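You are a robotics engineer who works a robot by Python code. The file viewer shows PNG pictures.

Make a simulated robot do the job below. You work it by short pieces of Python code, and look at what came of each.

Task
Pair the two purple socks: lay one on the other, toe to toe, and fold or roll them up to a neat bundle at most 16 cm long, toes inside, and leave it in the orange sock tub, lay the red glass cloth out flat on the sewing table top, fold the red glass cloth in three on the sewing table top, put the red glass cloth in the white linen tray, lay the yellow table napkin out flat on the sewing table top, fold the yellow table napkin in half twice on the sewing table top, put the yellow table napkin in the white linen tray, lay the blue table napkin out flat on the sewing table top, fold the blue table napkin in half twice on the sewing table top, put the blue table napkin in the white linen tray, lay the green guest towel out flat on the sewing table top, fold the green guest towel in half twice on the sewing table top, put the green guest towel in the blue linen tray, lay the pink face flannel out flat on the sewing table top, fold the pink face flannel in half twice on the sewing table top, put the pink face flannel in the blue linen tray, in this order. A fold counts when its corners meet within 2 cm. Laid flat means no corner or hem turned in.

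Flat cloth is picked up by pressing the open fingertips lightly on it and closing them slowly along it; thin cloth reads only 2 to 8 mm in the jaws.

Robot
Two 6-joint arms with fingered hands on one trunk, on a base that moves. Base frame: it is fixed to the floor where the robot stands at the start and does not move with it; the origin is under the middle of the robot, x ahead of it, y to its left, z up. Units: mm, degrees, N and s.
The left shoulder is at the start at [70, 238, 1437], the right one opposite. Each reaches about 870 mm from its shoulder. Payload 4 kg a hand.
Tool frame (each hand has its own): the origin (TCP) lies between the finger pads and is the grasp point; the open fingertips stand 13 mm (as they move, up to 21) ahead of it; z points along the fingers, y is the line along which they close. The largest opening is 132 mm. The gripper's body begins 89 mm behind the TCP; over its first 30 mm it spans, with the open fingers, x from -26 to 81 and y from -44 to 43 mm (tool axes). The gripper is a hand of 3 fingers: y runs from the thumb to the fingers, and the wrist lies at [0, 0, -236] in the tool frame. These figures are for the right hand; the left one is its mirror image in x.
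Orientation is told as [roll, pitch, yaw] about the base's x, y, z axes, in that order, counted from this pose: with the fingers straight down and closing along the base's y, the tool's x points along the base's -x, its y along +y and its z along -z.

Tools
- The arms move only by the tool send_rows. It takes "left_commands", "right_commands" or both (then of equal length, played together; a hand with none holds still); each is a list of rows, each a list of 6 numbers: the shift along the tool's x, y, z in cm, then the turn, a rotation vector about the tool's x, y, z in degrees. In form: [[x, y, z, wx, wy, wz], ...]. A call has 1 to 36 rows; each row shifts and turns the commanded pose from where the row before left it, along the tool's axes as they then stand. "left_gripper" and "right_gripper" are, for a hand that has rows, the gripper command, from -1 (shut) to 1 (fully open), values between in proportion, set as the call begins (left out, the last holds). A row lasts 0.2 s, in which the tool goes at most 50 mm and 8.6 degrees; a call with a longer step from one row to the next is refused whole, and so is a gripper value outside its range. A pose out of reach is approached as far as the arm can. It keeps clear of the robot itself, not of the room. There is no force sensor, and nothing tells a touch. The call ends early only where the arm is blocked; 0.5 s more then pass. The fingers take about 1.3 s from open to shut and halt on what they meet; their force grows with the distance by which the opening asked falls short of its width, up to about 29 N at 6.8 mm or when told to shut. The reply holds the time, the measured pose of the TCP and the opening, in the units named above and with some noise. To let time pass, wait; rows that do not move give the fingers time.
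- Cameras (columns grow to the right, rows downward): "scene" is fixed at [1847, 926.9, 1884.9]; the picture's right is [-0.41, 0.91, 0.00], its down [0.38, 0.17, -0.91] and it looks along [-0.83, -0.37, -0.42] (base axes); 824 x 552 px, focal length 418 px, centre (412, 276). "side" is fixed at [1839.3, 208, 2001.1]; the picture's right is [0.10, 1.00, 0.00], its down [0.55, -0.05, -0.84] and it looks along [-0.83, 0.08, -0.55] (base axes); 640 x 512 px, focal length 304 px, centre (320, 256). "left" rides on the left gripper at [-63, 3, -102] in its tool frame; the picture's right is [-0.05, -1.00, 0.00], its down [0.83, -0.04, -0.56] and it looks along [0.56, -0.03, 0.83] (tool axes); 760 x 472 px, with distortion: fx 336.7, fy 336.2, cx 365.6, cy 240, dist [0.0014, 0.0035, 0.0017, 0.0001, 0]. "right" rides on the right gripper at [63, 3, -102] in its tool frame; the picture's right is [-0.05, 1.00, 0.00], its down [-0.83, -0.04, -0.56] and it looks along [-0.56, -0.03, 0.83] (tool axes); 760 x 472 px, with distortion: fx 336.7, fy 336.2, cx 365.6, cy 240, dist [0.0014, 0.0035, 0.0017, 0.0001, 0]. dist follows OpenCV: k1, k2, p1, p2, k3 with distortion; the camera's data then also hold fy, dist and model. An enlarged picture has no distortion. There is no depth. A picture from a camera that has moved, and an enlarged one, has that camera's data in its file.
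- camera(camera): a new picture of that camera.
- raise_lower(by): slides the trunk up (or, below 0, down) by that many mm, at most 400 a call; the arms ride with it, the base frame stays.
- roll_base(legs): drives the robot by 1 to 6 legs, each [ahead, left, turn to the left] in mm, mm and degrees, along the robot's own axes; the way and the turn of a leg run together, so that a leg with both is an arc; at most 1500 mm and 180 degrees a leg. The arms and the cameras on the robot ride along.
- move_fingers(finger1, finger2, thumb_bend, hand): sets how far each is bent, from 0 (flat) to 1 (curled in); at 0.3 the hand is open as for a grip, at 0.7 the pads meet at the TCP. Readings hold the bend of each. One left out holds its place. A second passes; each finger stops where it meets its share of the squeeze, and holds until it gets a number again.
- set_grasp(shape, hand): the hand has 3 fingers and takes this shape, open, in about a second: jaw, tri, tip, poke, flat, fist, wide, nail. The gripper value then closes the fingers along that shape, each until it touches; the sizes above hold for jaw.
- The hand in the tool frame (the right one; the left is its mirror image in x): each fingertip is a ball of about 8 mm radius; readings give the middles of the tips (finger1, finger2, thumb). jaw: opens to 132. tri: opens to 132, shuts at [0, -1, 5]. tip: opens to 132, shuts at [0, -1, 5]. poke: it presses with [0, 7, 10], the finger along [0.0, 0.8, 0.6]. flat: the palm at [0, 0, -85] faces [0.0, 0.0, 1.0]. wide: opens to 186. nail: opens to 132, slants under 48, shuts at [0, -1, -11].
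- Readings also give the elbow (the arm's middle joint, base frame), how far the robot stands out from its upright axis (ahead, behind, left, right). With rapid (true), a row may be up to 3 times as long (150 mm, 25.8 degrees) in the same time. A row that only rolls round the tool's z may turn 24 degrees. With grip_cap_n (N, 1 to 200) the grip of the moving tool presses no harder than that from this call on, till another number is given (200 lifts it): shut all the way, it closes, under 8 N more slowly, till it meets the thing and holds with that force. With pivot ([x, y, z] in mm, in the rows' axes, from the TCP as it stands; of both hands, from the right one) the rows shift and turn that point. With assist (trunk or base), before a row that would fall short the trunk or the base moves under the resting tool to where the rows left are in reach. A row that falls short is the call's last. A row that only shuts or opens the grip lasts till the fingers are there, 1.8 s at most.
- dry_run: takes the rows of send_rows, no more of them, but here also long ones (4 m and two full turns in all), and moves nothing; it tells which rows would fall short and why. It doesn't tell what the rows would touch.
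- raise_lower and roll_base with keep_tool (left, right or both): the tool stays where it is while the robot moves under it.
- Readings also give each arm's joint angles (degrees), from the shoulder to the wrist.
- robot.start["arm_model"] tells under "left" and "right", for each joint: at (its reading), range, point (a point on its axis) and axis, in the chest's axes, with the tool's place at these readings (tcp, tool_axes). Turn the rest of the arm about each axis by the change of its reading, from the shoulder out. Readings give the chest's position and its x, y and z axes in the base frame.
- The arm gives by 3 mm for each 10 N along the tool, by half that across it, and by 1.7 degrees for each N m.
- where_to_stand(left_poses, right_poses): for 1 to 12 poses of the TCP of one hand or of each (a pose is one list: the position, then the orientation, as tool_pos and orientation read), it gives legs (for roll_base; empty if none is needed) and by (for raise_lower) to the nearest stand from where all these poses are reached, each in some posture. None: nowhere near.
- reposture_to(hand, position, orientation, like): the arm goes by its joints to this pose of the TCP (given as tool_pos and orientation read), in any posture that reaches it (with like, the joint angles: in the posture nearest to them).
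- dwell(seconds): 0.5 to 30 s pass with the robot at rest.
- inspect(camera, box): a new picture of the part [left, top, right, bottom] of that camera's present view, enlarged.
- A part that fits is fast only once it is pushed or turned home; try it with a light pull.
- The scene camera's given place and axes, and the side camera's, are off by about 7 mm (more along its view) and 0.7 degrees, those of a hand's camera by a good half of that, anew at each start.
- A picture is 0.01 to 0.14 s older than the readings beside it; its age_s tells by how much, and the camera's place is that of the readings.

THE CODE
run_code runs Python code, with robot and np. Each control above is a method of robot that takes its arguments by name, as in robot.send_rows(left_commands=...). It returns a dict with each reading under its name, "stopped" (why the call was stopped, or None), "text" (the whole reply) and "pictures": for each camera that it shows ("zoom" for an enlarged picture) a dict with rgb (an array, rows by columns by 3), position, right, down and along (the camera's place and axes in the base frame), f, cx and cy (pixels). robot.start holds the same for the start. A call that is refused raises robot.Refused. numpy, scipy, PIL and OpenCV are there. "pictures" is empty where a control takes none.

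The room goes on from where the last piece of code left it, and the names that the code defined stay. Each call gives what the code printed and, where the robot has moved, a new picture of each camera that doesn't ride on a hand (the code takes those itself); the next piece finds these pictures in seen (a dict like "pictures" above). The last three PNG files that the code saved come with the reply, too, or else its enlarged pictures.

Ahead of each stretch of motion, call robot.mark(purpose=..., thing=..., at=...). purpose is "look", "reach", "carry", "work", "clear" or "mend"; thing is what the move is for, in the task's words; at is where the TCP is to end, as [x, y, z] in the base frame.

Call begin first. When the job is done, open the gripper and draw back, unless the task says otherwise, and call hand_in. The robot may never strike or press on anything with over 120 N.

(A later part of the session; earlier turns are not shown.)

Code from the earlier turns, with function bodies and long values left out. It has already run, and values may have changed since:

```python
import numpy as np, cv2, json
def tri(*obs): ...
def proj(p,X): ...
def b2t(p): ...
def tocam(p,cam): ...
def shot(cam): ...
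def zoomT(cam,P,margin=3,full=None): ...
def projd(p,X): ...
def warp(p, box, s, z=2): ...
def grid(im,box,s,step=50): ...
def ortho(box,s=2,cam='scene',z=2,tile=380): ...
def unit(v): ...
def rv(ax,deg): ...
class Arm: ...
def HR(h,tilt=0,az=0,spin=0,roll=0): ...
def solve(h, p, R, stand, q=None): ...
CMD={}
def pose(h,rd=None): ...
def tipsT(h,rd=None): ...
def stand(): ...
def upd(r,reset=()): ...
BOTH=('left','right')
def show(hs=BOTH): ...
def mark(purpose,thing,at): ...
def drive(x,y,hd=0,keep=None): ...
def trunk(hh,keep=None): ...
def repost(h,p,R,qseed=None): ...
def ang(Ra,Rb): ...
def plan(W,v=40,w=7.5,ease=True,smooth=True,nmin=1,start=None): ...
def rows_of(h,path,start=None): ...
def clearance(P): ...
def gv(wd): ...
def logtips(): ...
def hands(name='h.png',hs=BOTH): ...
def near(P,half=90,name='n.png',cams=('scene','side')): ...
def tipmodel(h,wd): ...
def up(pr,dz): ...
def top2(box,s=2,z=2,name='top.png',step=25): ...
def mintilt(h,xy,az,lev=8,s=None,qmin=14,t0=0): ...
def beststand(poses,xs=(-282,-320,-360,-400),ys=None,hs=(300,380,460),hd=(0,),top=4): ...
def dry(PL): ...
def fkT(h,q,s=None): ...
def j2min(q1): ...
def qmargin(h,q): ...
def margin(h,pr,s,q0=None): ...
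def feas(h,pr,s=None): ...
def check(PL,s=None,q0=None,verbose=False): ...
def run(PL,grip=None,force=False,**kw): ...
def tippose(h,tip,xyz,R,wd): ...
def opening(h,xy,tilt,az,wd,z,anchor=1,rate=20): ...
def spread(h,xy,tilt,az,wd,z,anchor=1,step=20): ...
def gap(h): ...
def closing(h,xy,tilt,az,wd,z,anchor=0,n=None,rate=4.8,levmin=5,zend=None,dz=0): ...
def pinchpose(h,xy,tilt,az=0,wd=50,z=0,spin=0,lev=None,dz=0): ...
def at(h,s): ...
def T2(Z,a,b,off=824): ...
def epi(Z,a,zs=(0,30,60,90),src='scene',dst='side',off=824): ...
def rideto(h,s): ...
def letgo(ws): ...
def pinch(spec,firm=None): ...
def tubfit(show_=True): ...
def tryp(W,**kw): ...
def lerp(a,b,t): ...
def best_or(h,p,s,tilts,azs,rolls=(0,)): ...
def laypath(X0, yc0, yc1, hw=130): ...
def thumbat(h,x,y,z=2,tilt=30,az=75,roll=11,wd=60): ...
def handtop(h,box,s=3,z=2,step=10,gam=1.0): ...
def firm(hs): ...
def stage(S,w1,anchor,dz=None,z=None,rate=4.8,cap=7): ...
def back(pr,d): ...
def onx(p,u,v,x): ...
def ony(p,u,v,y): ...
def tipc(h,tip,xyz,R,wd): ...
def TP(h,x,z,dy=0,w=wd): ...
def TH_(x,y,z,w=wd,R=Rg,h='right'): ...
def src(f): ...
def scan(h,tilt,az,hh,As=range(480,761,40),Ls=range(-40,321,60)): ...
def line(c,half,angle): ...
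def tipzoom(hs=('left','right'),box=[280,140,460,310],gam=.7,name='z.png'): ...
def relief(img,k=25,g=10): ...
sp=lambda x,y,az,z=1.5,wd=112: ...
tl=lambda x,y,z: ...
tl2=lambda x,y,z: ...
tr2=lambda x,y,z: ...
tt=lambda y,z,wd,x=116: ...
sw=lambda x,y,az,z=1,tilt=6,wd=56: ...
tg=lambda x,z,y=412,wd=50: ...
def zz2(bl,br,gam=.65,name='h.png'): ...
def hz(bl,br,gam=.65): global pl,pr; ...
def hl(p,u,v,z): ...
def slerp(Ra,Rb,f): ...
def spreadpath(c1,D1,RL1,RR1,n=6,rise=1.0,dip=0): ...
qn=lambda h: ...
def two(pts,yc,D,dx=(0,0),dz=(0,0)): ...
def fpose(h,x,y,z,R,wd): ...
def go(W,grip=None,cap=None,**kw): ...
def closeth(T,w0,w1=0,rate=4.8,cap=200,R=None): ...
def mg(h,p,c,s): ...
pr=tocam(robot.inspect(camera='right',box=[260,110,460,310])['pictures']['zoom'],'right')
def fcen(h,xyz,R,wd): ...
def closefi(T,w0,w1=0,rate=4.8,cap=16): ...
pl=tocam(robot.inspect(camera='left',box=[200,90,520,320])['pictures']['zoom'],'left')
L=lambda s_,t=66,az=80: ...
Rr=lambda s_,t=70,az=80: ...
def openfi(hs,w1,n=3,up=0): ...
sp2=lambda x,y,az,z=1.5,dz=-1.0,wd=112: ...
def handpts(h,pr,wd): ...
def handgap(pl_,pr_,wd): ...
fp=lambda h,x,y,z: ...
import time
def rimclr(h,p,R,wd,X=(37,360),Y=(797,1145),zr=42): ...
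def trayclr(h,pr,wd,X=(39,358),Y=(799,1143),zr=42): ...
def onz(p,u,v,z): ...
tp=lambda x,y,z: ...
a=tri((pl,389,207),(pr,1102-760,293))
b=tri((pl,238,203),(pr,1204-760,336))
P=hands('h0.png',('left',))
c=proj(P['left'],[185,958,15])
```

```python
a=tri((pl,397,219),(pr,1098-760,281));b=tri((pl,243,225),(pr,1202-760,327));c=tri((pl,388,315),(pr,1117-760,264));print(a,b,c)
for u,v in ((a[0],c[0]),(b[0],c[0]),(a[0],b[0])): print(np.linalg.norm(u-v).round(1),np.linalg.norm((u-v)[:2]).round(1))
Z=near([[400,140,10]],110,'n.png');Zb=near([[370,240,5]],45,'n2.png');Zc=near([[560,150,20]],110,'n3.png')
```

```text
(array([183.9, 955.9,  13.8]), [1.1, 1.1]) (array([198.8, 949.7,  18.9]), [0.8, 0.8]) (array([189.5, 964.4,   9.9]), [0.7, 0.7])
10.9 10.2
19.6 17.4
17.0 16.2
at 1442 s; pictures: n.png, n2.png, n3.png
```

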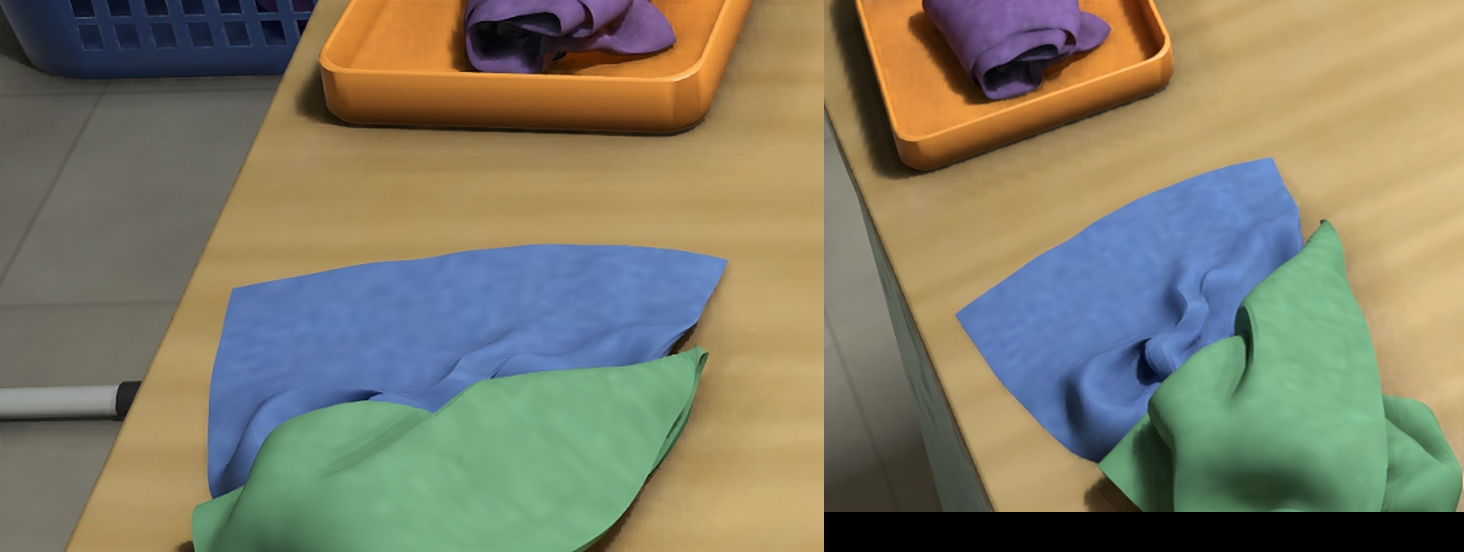

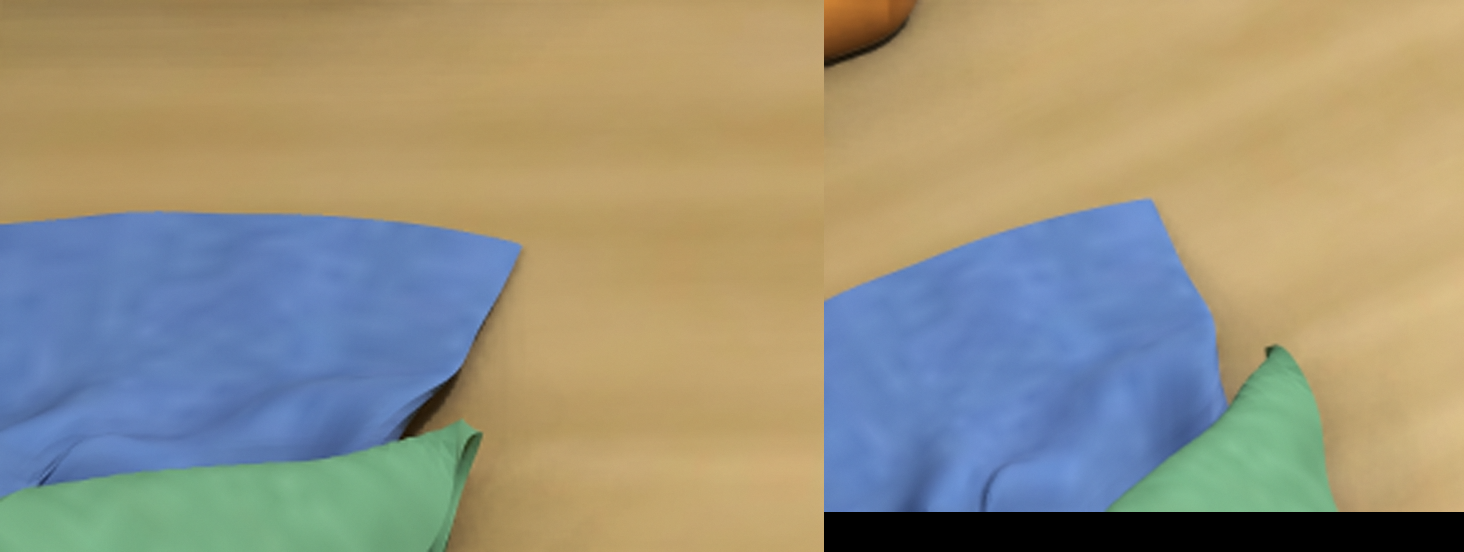

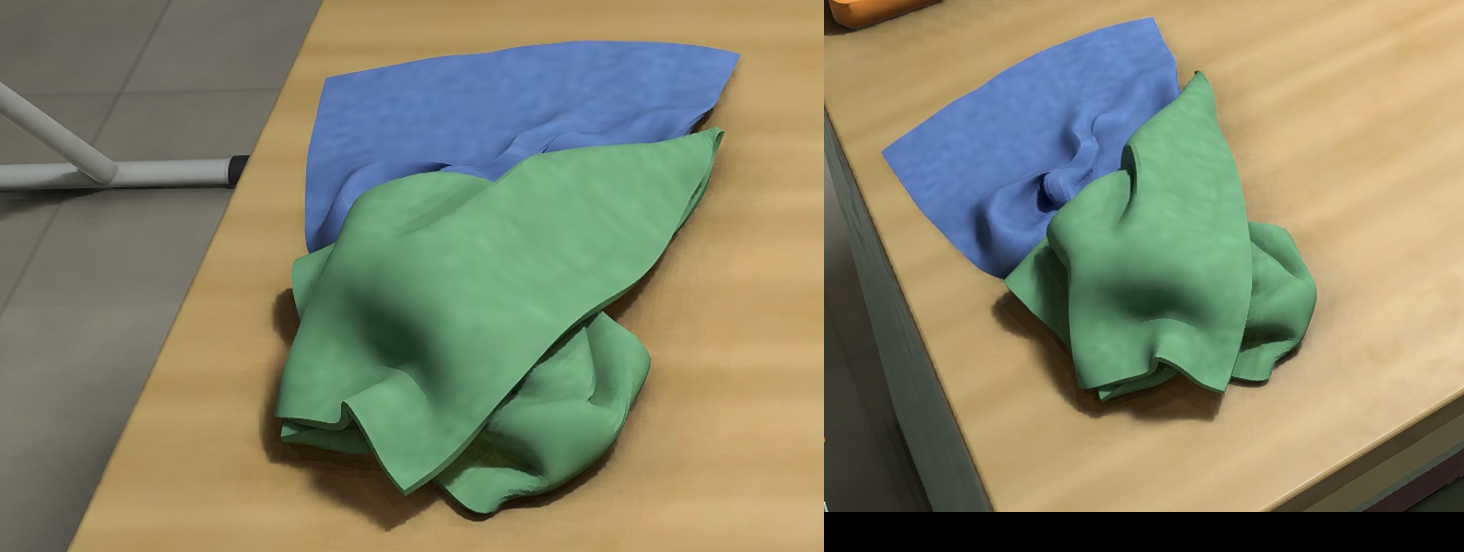

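```python
print(T2(Zc,(721,130),(1200,72)),T2(Zc,(739,54),(1154,18)),T2(Zc,(325,78),(882,153)),T2(Zc,(407,494),(1225,392)))
def scan(h,pts,st,wd,tilts=(20,30,40,50,58),azs=(20,35,50,65,80),spins=(-90,-60,-30,-16),top=6):
    out=[]
    for t in tilts:
        for a in azs:
            for sp in spins:
                R=HR(h,t,a,sp,0)
                m=min(float(margin(h,fpose(h,*p,R,wd),st,qn(h))) for p in pts)
                out.append((round(m),t,a,sp))
    out.sort(reverse=True);return out[:top]
t0=time.time()
st=(-300,190,0,403)
print(scan('left',[(432,246,2),(425,400,2),(420,550,2)],st,20))
print(scan('right',[(362,100,0)],st,20))
print(time.time()-t0)
for st in ((-300,140,0,403),(-330,140,0,403),(-350,140,0,403)):
  print(st,[mg(h,(365,y,20),(56,82,-16,0),st) for h,y in (('left',232),('right',52))],[mg(h,(365,y,20),(50,65,-16,0),st) for h,y in (('left',232),('right',52))])
```

```text
(array([418.4, 259.5,  17.1]), [0.2, 0.2]) (array([339.1, 255.9,   4. ]), [0.3, 0.3]) (array([348.6,  23.5,   2.9]), [0.4, 0.4]) (array([665.8, 155.1,  21.7]), [0.1, 0.1])
[(16, 50, 50, -16), (16, 40, 50, -16), (16, 40, 50, -30), (15, 50, 50, -30), (14, 30, 50, -16), (14, 30, 35, -90)]
[(30, 50, 65, -90), (28, 58, 65, -90), (28, 50, 65, -60), (27, 50, 80, -16), (27, 50, 65, -16), (27, 50, 65, -30)]
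2.2064833641052246
(-300, 140, 0, 403) [14, 14] [31, 31]
(-330, 140, 0, 403) [-6, -8] [25, 25]
(-350, 140, 0, 403) [-24, -26] [18, 18]
at 1442 s; pictures: none, as the robot has not moved
```

```python
s0=stand();d=np.array([s0[0]+300,s0[1]-190,0])
RL=HR('left',45,50,-20,0);RR=HR('right',50,65,-16,0)
mark('reach','blue table napkin',[360,110,20])
pL=fpose('left',400,270,130,RL,20);pR=fpose('right',345,90,130,RR,20)
go({'left':[(CMD['left'][0]+[0,0,50],CMD['left'][1]),(pL[0]+d,RL)],'right':[(CMD['right'][0]+[40,10,0],CMD['right'][1]),(pR[0]+d,RR)]},grip={h:20 for h in BOTH})
assert min(tipsT(h)[:,2].min() for h in BOTH)>100
drive(-300,190,0)
for h in BOTH: CMD[h]=pose(h)
show(BOTH);P=hands('h.png')
```

```text
left tcp [393.5 261.  152.8] err [0. 0. 0.] ang 0.0 w 20.4 tipz [145.3 129.1 146.4] q [ 40.  -7.  82.  27. -89.  70.]
right tcp [336.1 100.6 152.1] err [0. 0. 0.] ang 0.0 w 20.2 tipz [145.5 128.  145.3] q [ 34.   4.  90.  48. -95.  58.]
stand [-293.4  194.3    0.6  402.5] t 1449.5
at 1449 s; pictures: scene, side, h.png
```

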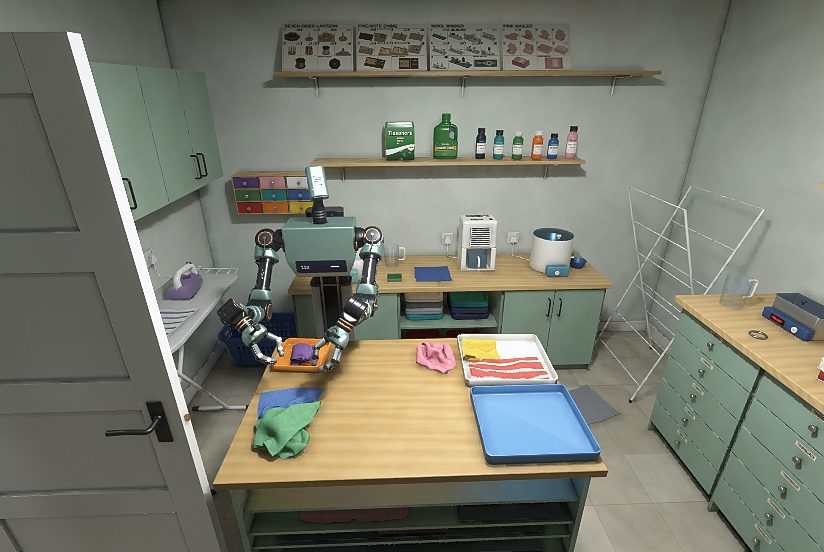

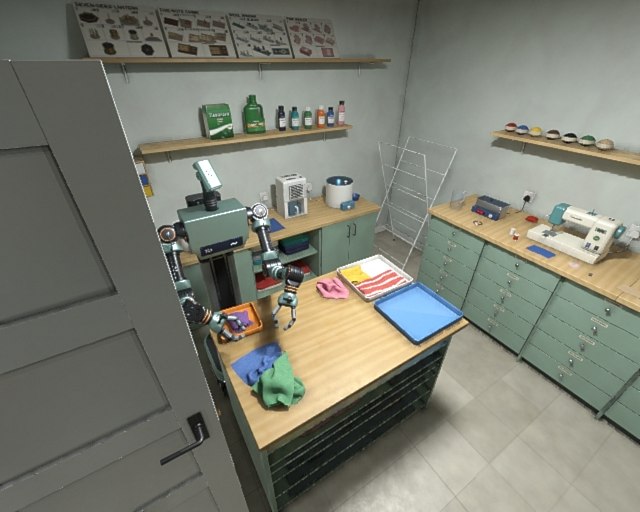

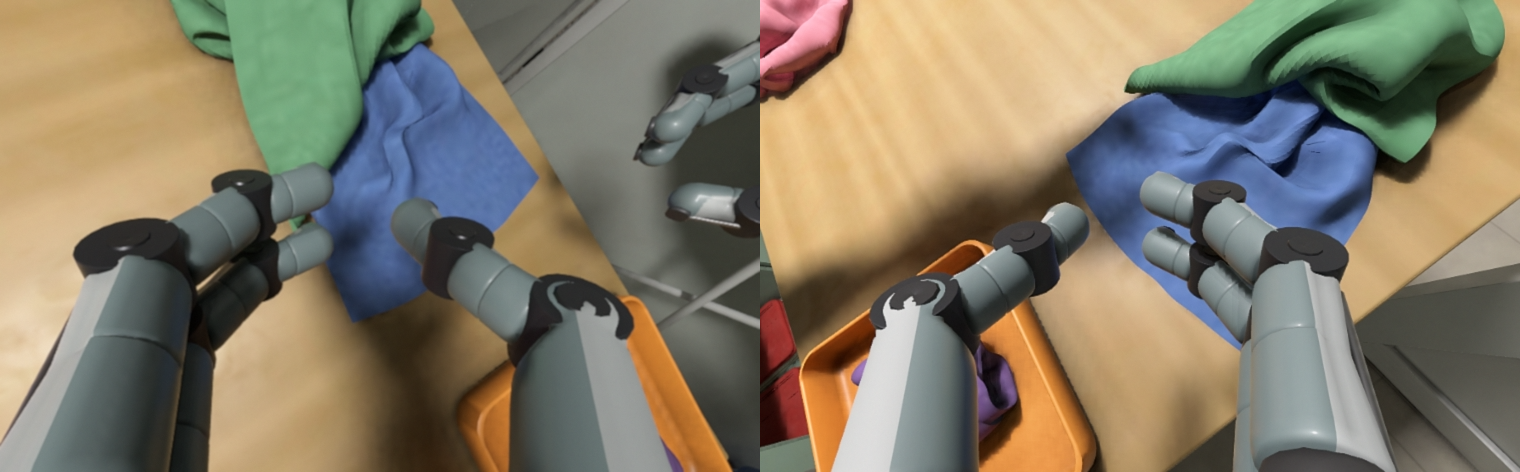

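```python
fl=lambda x,y,z:fpose('left',x,y,z,RL,20);fr=lambda x,y,z:fpose('right',x,y,z,RR,20)
mark('carry','green guest towel',fl(440,540,2)[0])
go({'left':[fl(446,250,45),fl(446,246,14),fl(446,246,1.5)],'right':[fr(362,125,40),fr(362,125,12),fr(362,125,-0.5)]},v=22)
print(tipsT('left').round(1),tipsT('right').round(1))
go({'left':[fl(446,306,1.5)]},v=14)
Z=near([[470,190,10]],130,'n.png');P=hands('h.png');print(tipsT('left').round(1))
```

```text
[[454.  242.4  30. ]
 [436.6 249.1  13.8]
 [424.9 217.8  30.8]] [[367.8 132.1  26.9]
 [355.7 121.5   9.3]
 [331.3 146.7  27.5]]
[[455.4 301.1  30.4]
 [439.7 308.6  13.7]
 [426.1 276.7  31.3]]
at 1454 s; pictures: scene, side, n.png, h.png
```

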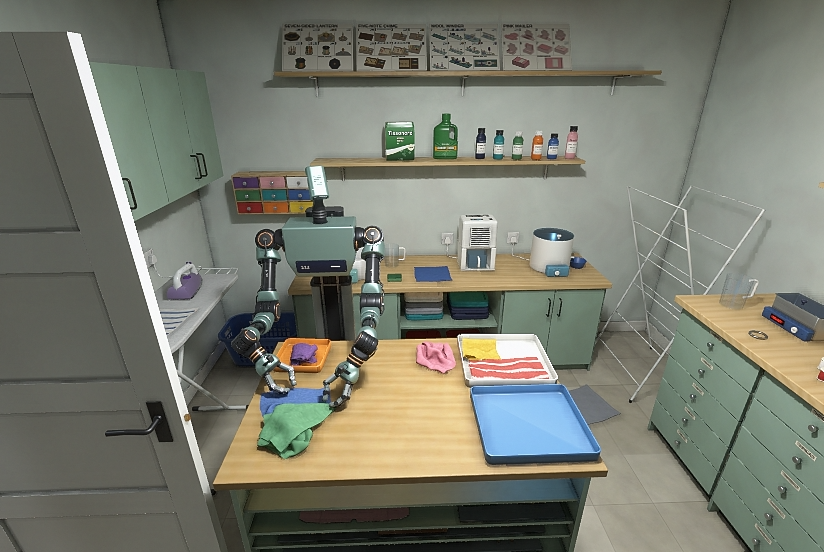

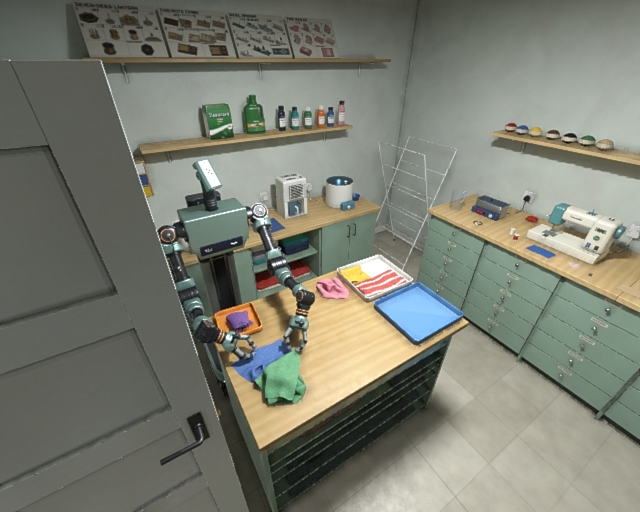

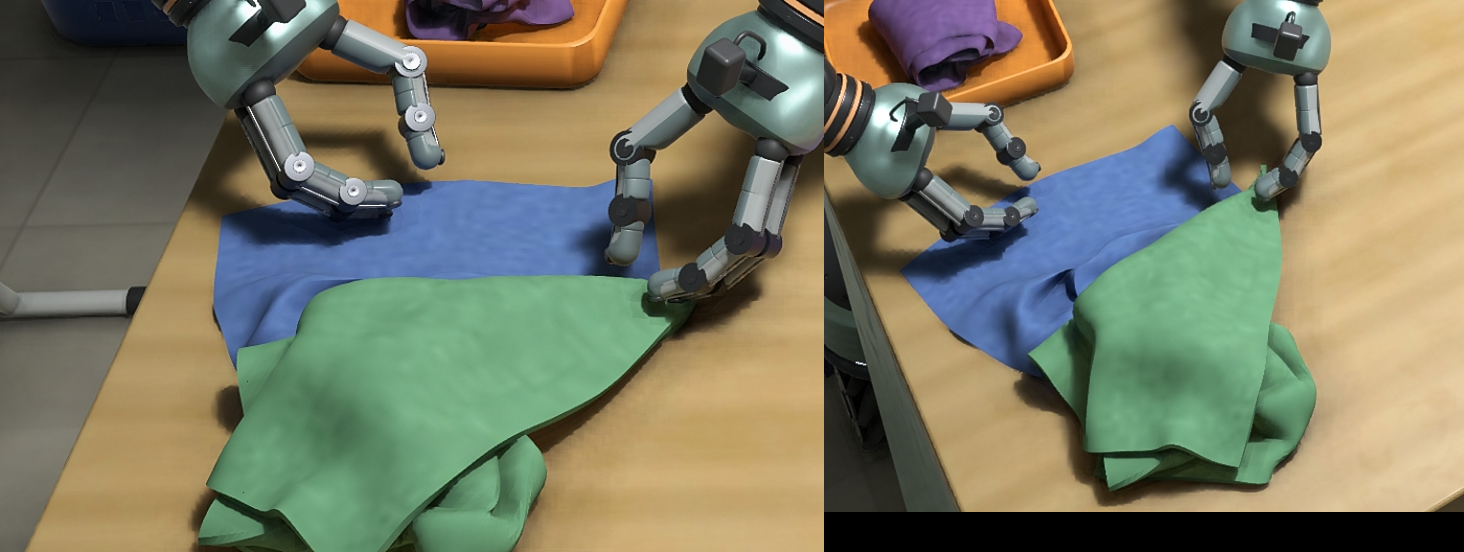

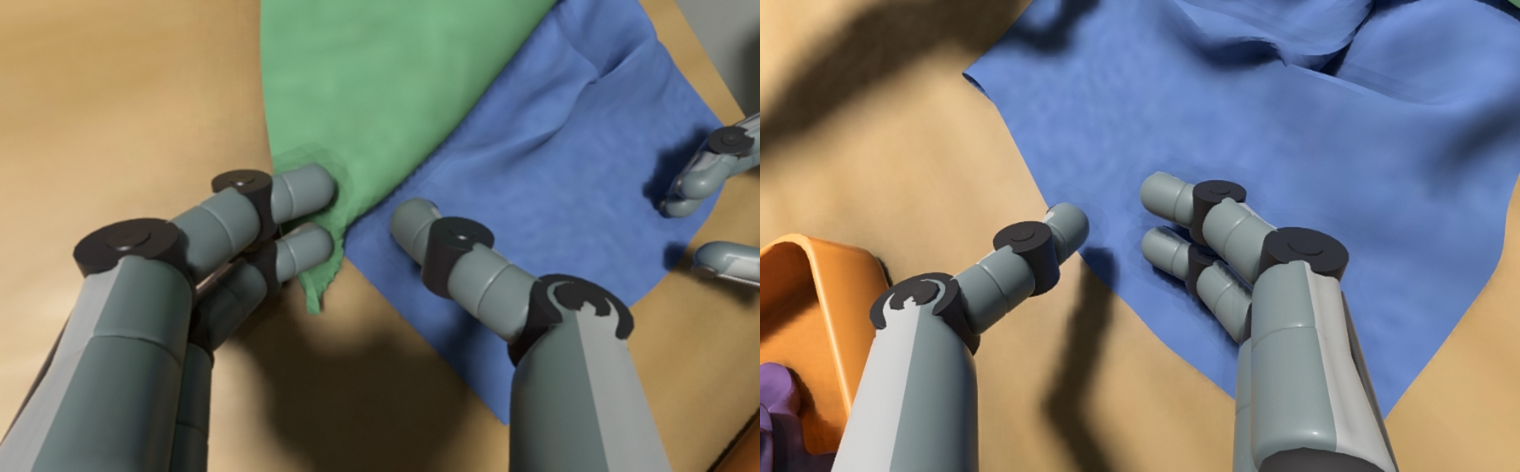

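```python
go({'left':[fl(446,308,4.2),fl(446,332,4.0),fl(446,340,1.5),fl(446,365,1.5)]},v=9)
Z=near([[470,220,10]],150,'n.png');P=hands('h.png');print(tipsT('left').round(1),tipsT('right').round(1))
```

```text
[[454.4 359.9  29.3]
 [437.5 366.3  12.7]
 [425.2 335.5  30.3]] [[367.6 131.7  27.2]
 [355.6 121.1   9.6]
 [331.1 146.4  27.8]]
at 1456 s; pictures: scene, side, n.png, h.png
```

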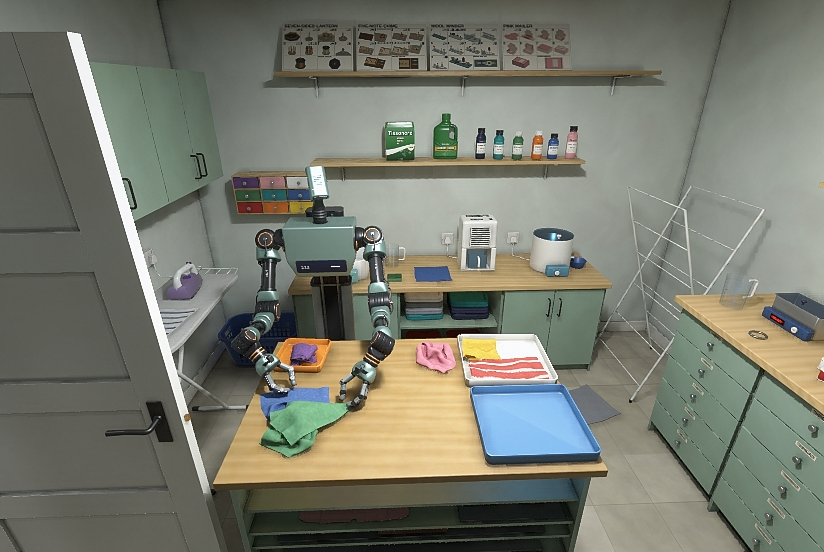

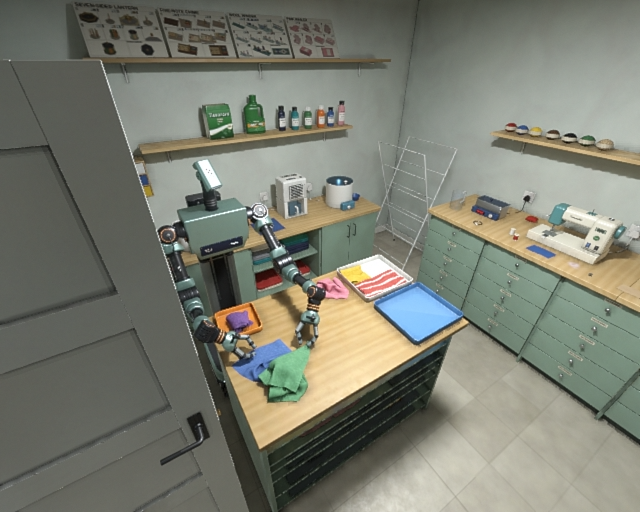

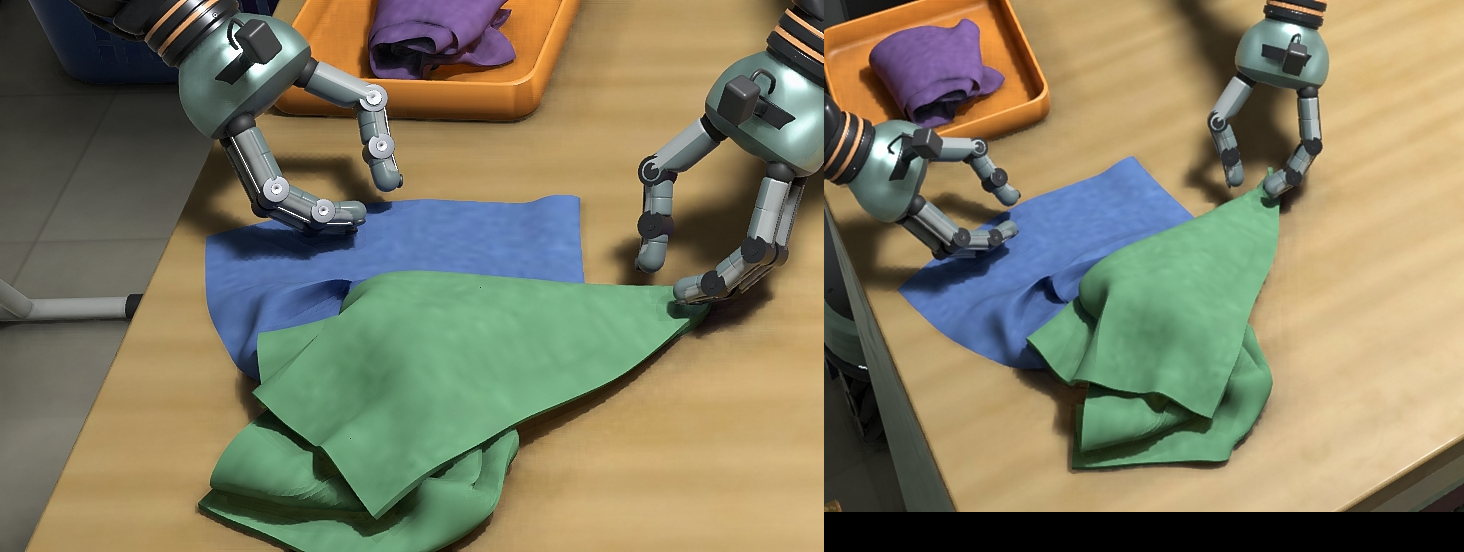

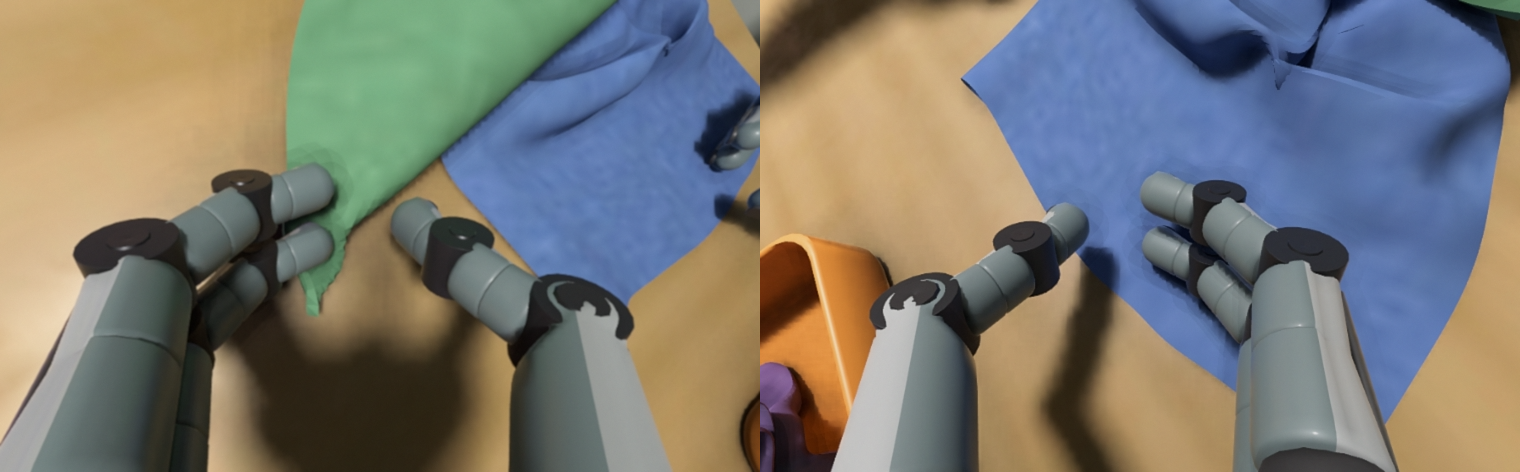

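```python
st=stand()
for y in (500,600,680,740): print(y,[round(float(margin('left',fpose('left',450,y,2,HR('left',45,a,-20,0),20),st,qn('left')))) for a in (50,35,20)])
W=[fl(450,450,1.5),fpose('left',452,540,1.5,HR('left',45,42,-20,0),20),fpose('left',452,620,1.5,HR('left',45,32,-20,0),20)]
go({'left':W},v=20)
top2((270,740,-20,800),.9,8,'top.png',50);Z=near([[500,330,10]],220,'n.png')
```

```text
500 [14, 26, 33]
600 [-26, 14, 25]
680 [-84, -43, 12]
740 [-139, -94, -39]
at 1461 s; pictures: scene, side, top.png, n.png
```

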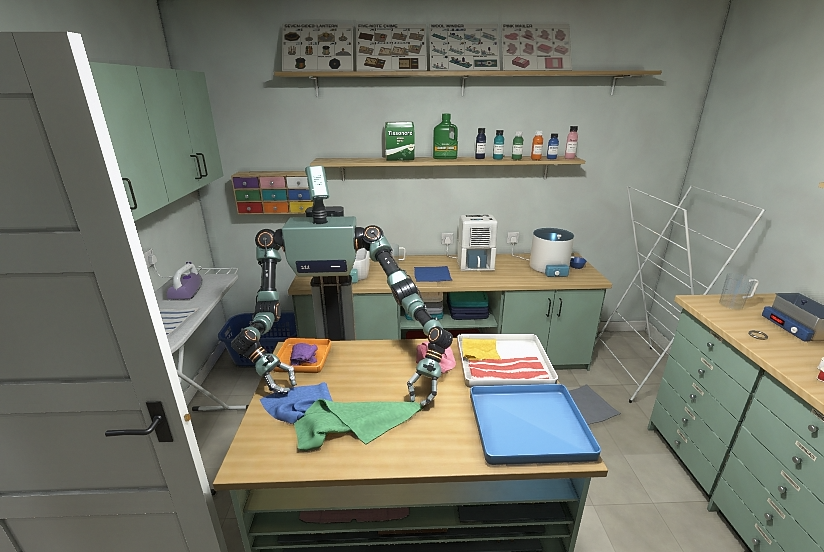

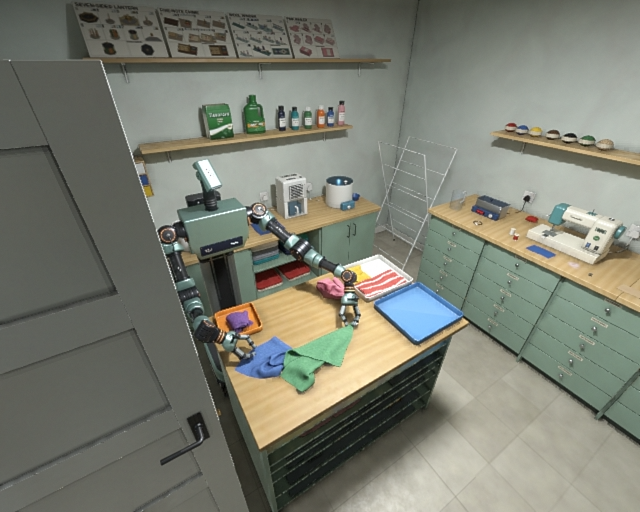

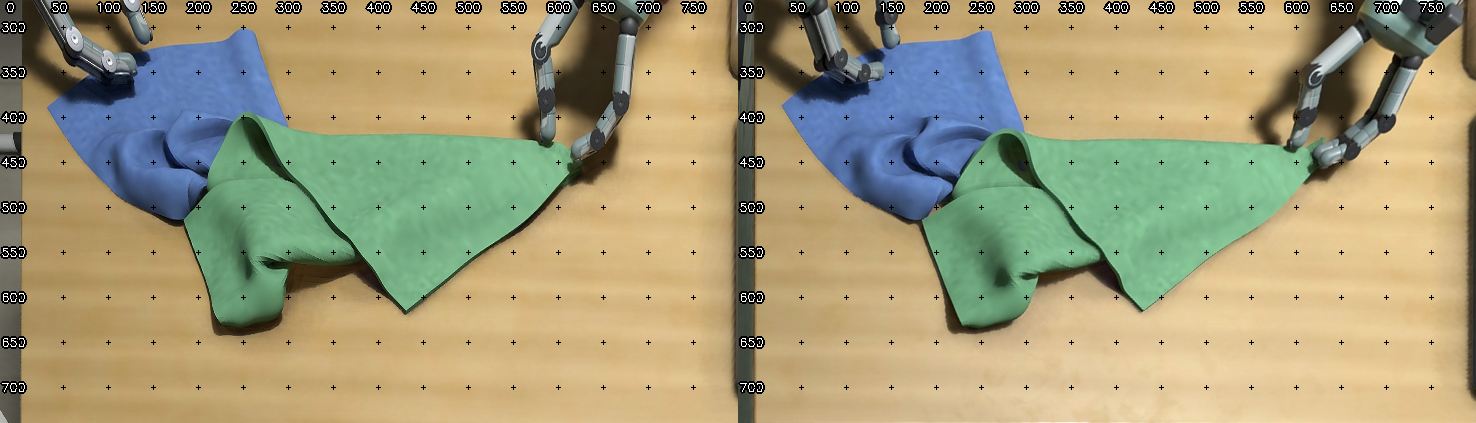

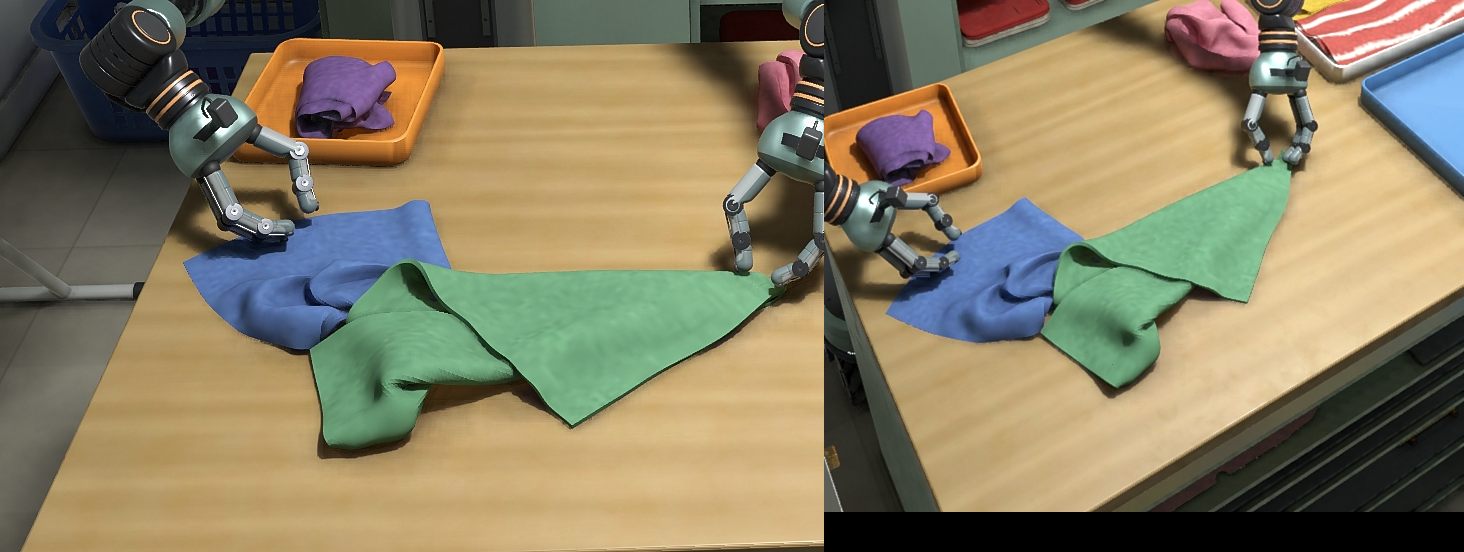

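```python
st=stand()
drive(st[0]-2,st[1]+95,st[2],keep='right')
for h in BOTH: CMD[h]=pose(h)
print(tipsT('left').round(1),tipsT('right').round(1),stand())
top2((270,740,-20,800),.9,8,'top.png',50);Z=near([[420,200,10]],150,'n.png')
```

```text
[[463.5 717.4  30.1]
 [447.  719.3  13.5]
 [443.3 685.   31.2]] [[367.  132.   26.7]
 [354.9 121.3   9.2]
 [330.4 146.6  27.4]] (np.float64(-296.14624198495045), np.float64(290.21117028500333), 0.8099999999999987, np.float64(403.0999999999999))
at 1463 s; pictures: scene, side, top.png, n.png
```

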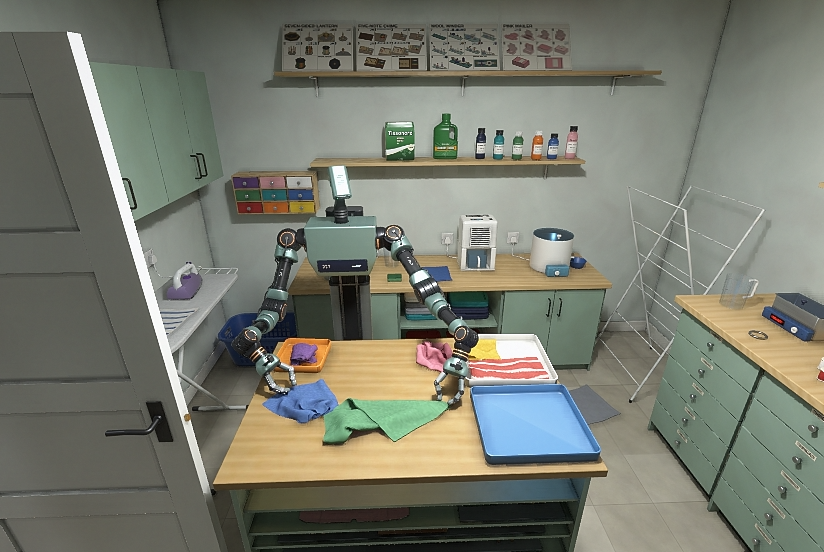

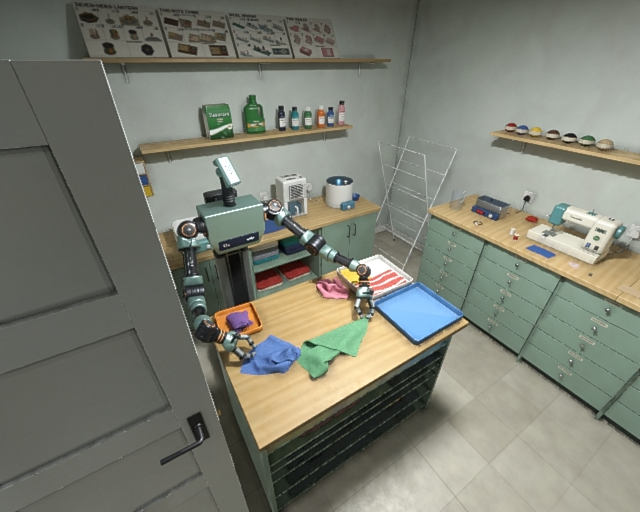

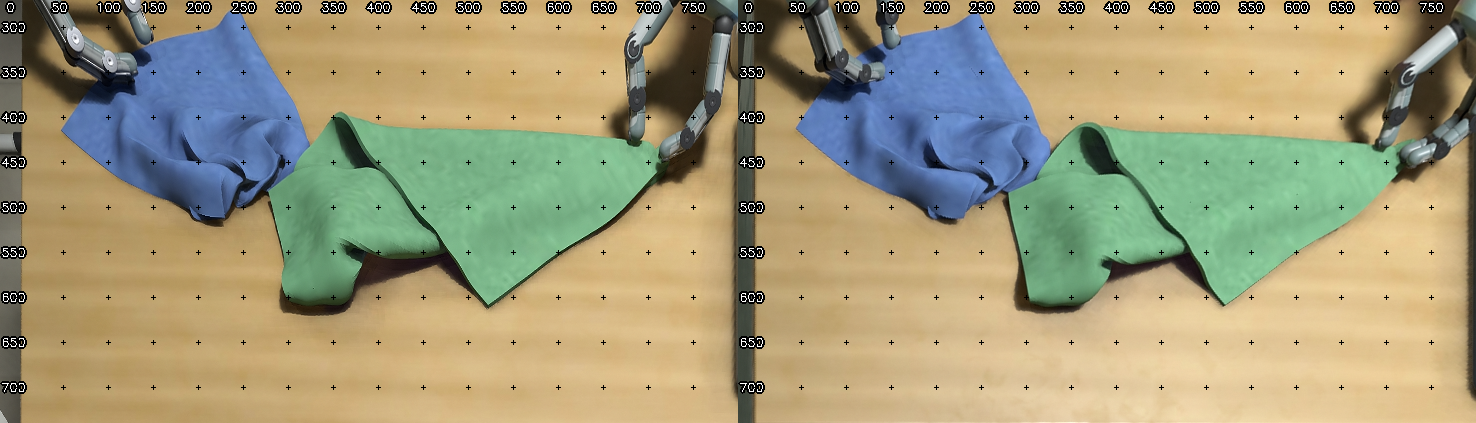

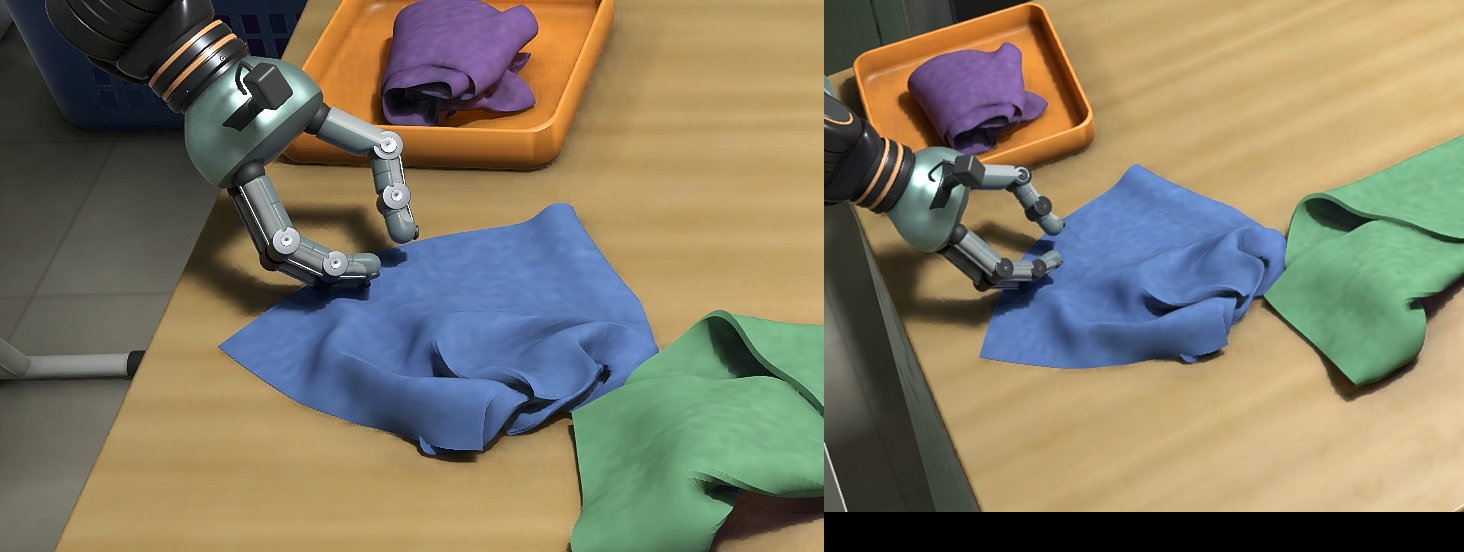

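```python
st=stand();wd=20
RL=HR('left',52,65,-16,0);RR=HR('right',50,65,-16,0)
fl=lambda x,y,z:tippose('left',1,[x,y,z],RL,wd);fr=lambda x,y,z:tippose('right',1,[x,y,z],RR,wd)
print([round(float(margin('left',fl(*p,0),st,qn('left')))) for p in ((343,239),(285,312))],[round(float(margin('right',fr(*p,0),st,qn('right')))) for p in ((412,108),(365,160))])
print(handgap(fl(343,239,0),fr(412,108,0)) if 0 else '')
mark('reach','blue table napkin',fl(343,239,0)[0])
pL,R0=CMD['left'];pR,R1=CMD['right']
go({'left':[(pL+[0,0,25],R0),(pL+[-40,-90,85],slerp(R0,RL,.3)),fl(350,330,80),fl(343,242,35),fl(343,239,12)],
    'right':[(pR+[0,0,12],R1),fr(370,112,28),fr(400,104,30),fr(410,104,24),fr(410,104,12)]},v=32)
go({'left':[fl(343,239,-.5)],'right':[fr(410,104,-.5)]},v=8)
mark('carry','blue table napkin',fl(17,535,0)[0])
go({'left':[fl(288,312,-.5)],'right':[fr(362,156,-.5)]},v=16)
print(tipsT('left').round(1),tipsT('right').round(1))
top2((150,600,-20,600),1.1,5,'top.png',50);P=hands('h.png')
```

```text
[-11, -2] [23, 28]

left rows 20 ikerr 0.0 clear 97 maxdq 11 min|q5| 63 margins [ 95.  -6.  20. 108.  28. 113.] q [ 29. -18.  71.  29. -74.  44.]
left hand would fall short: row 17, 18, 19, 20 (row 17: the arm would meet the robot's body; short by 8.0 mm and 0.0 degrees; the last pose is in reach with the trunk moved by 150.0 mm; with assist the robot looks for a place from which the rows are in reach)

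Traceback (most recent call last):
  File "code598", line 8, in <module>
    go({'left':[(pL+[0,0,25],R0),(pL+[-40,-90,85],slerp(R0,RL,.3)),fl(350,330,80),fl(343,242,35),fl(343,239,12)],
    ~~^^^^^^^^^^^^^^^^^^^^^^^^^^^^^^^^^^^^^^^^^^^^^^^^^^^^^^^^^^^^^^^^^^^^^^^^^^^^^^^^^^^^^^^^^^^^^^^^^^^^^^^^^^^
  File "code504", line 2, in go
    g,PL=tryp(W,**kw);assert g,'not reachable'
                             ^
AssertionError: not reachable
at 1463 s; pictures: scene, side
```

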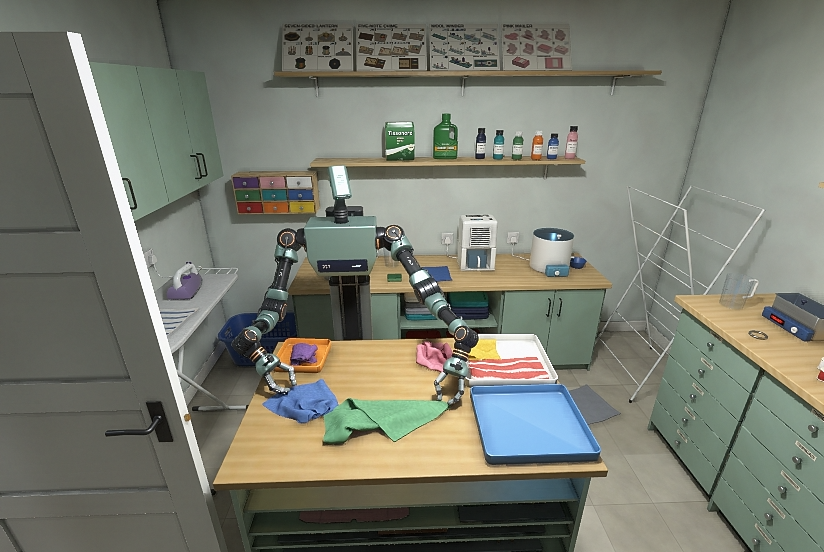

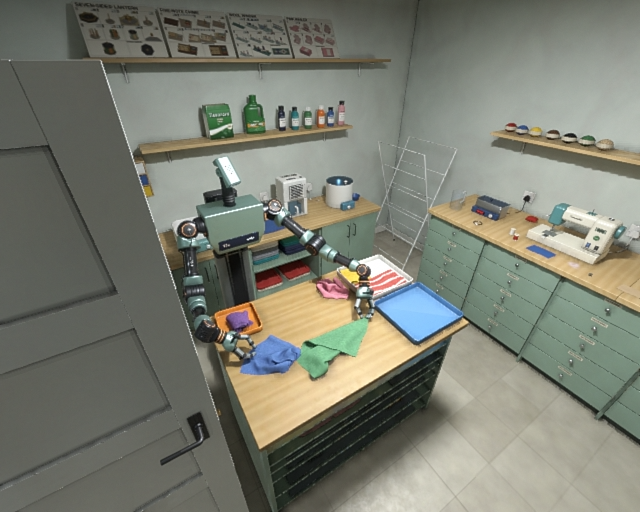

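```python
sL=scan('left',[(343,239,0),(288,312,0)],st,20,tilts=(45,52,58),azs=(75,82,90,98),spins=(-16,));print(sL)
sR=scan('right',[(410,104,0),(362,156,0)],st,20,tilts=(45,52,58),azs=(65,75,82),spins=(-16,));print(sR)
assert sL[0][0]>7
RL=HR('left',sL[0][1],sL[0][2],-16,0);RR=HR('right',52,75,-16,0)
pL,R0=CMD['left'];pR,R1=CMD['right']
go({'left':[(pL+[0,0,25],R0),(pL+[-60,-110,85],slerp(R0,RL,.4)),fl(340,330,80),fl(343,242,35),fl(343,239,12)],
    'right':[(pR+[0,0,12],R1),fr(370,112,28),fr(400,104,30),fr(410,104,24),fr(410,104,12)]},v=32)
go({'left':[fl(343,239,-.5)],'right':[fr(410,104,-.5)]},v=8)
mark('carry','blue table napkin',fl(17,535,0)[0])
go({'left':[fl(288,312,-.5)],'right':[fr(362,156,-.5)]},v=16)
print(tipsT('left').round(1),tipsT('right').round(1))
top2((150,600,-20,600),1.1,5,'top.png',50);P=hands('h.png')
```

```text
[(16, 58, 90, -16), (13, 52, 90, -16), (11, 45, 98, -16), (9, 58, 82, -16), (9, 45, 90, -16), (5, 58, 98, -16)]
[(25, 45, 65, -16), (24, 52, 65, -16), (23, 58, 65, -16), (15, 45, 75, -16), (12, 52, 75, -16), (6, 58, 75, -16)]
[[296.5 298.   28.7]
 [289.5 310.4   8.8]
 [257.9 299.5  27.1]] [[371.8 167.5  27.5]
 [361.4 156.2   9.3]
 [333.3 175.4  27.8]]
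at 1471 s; pictures: scene, side, top.png, h.png
```

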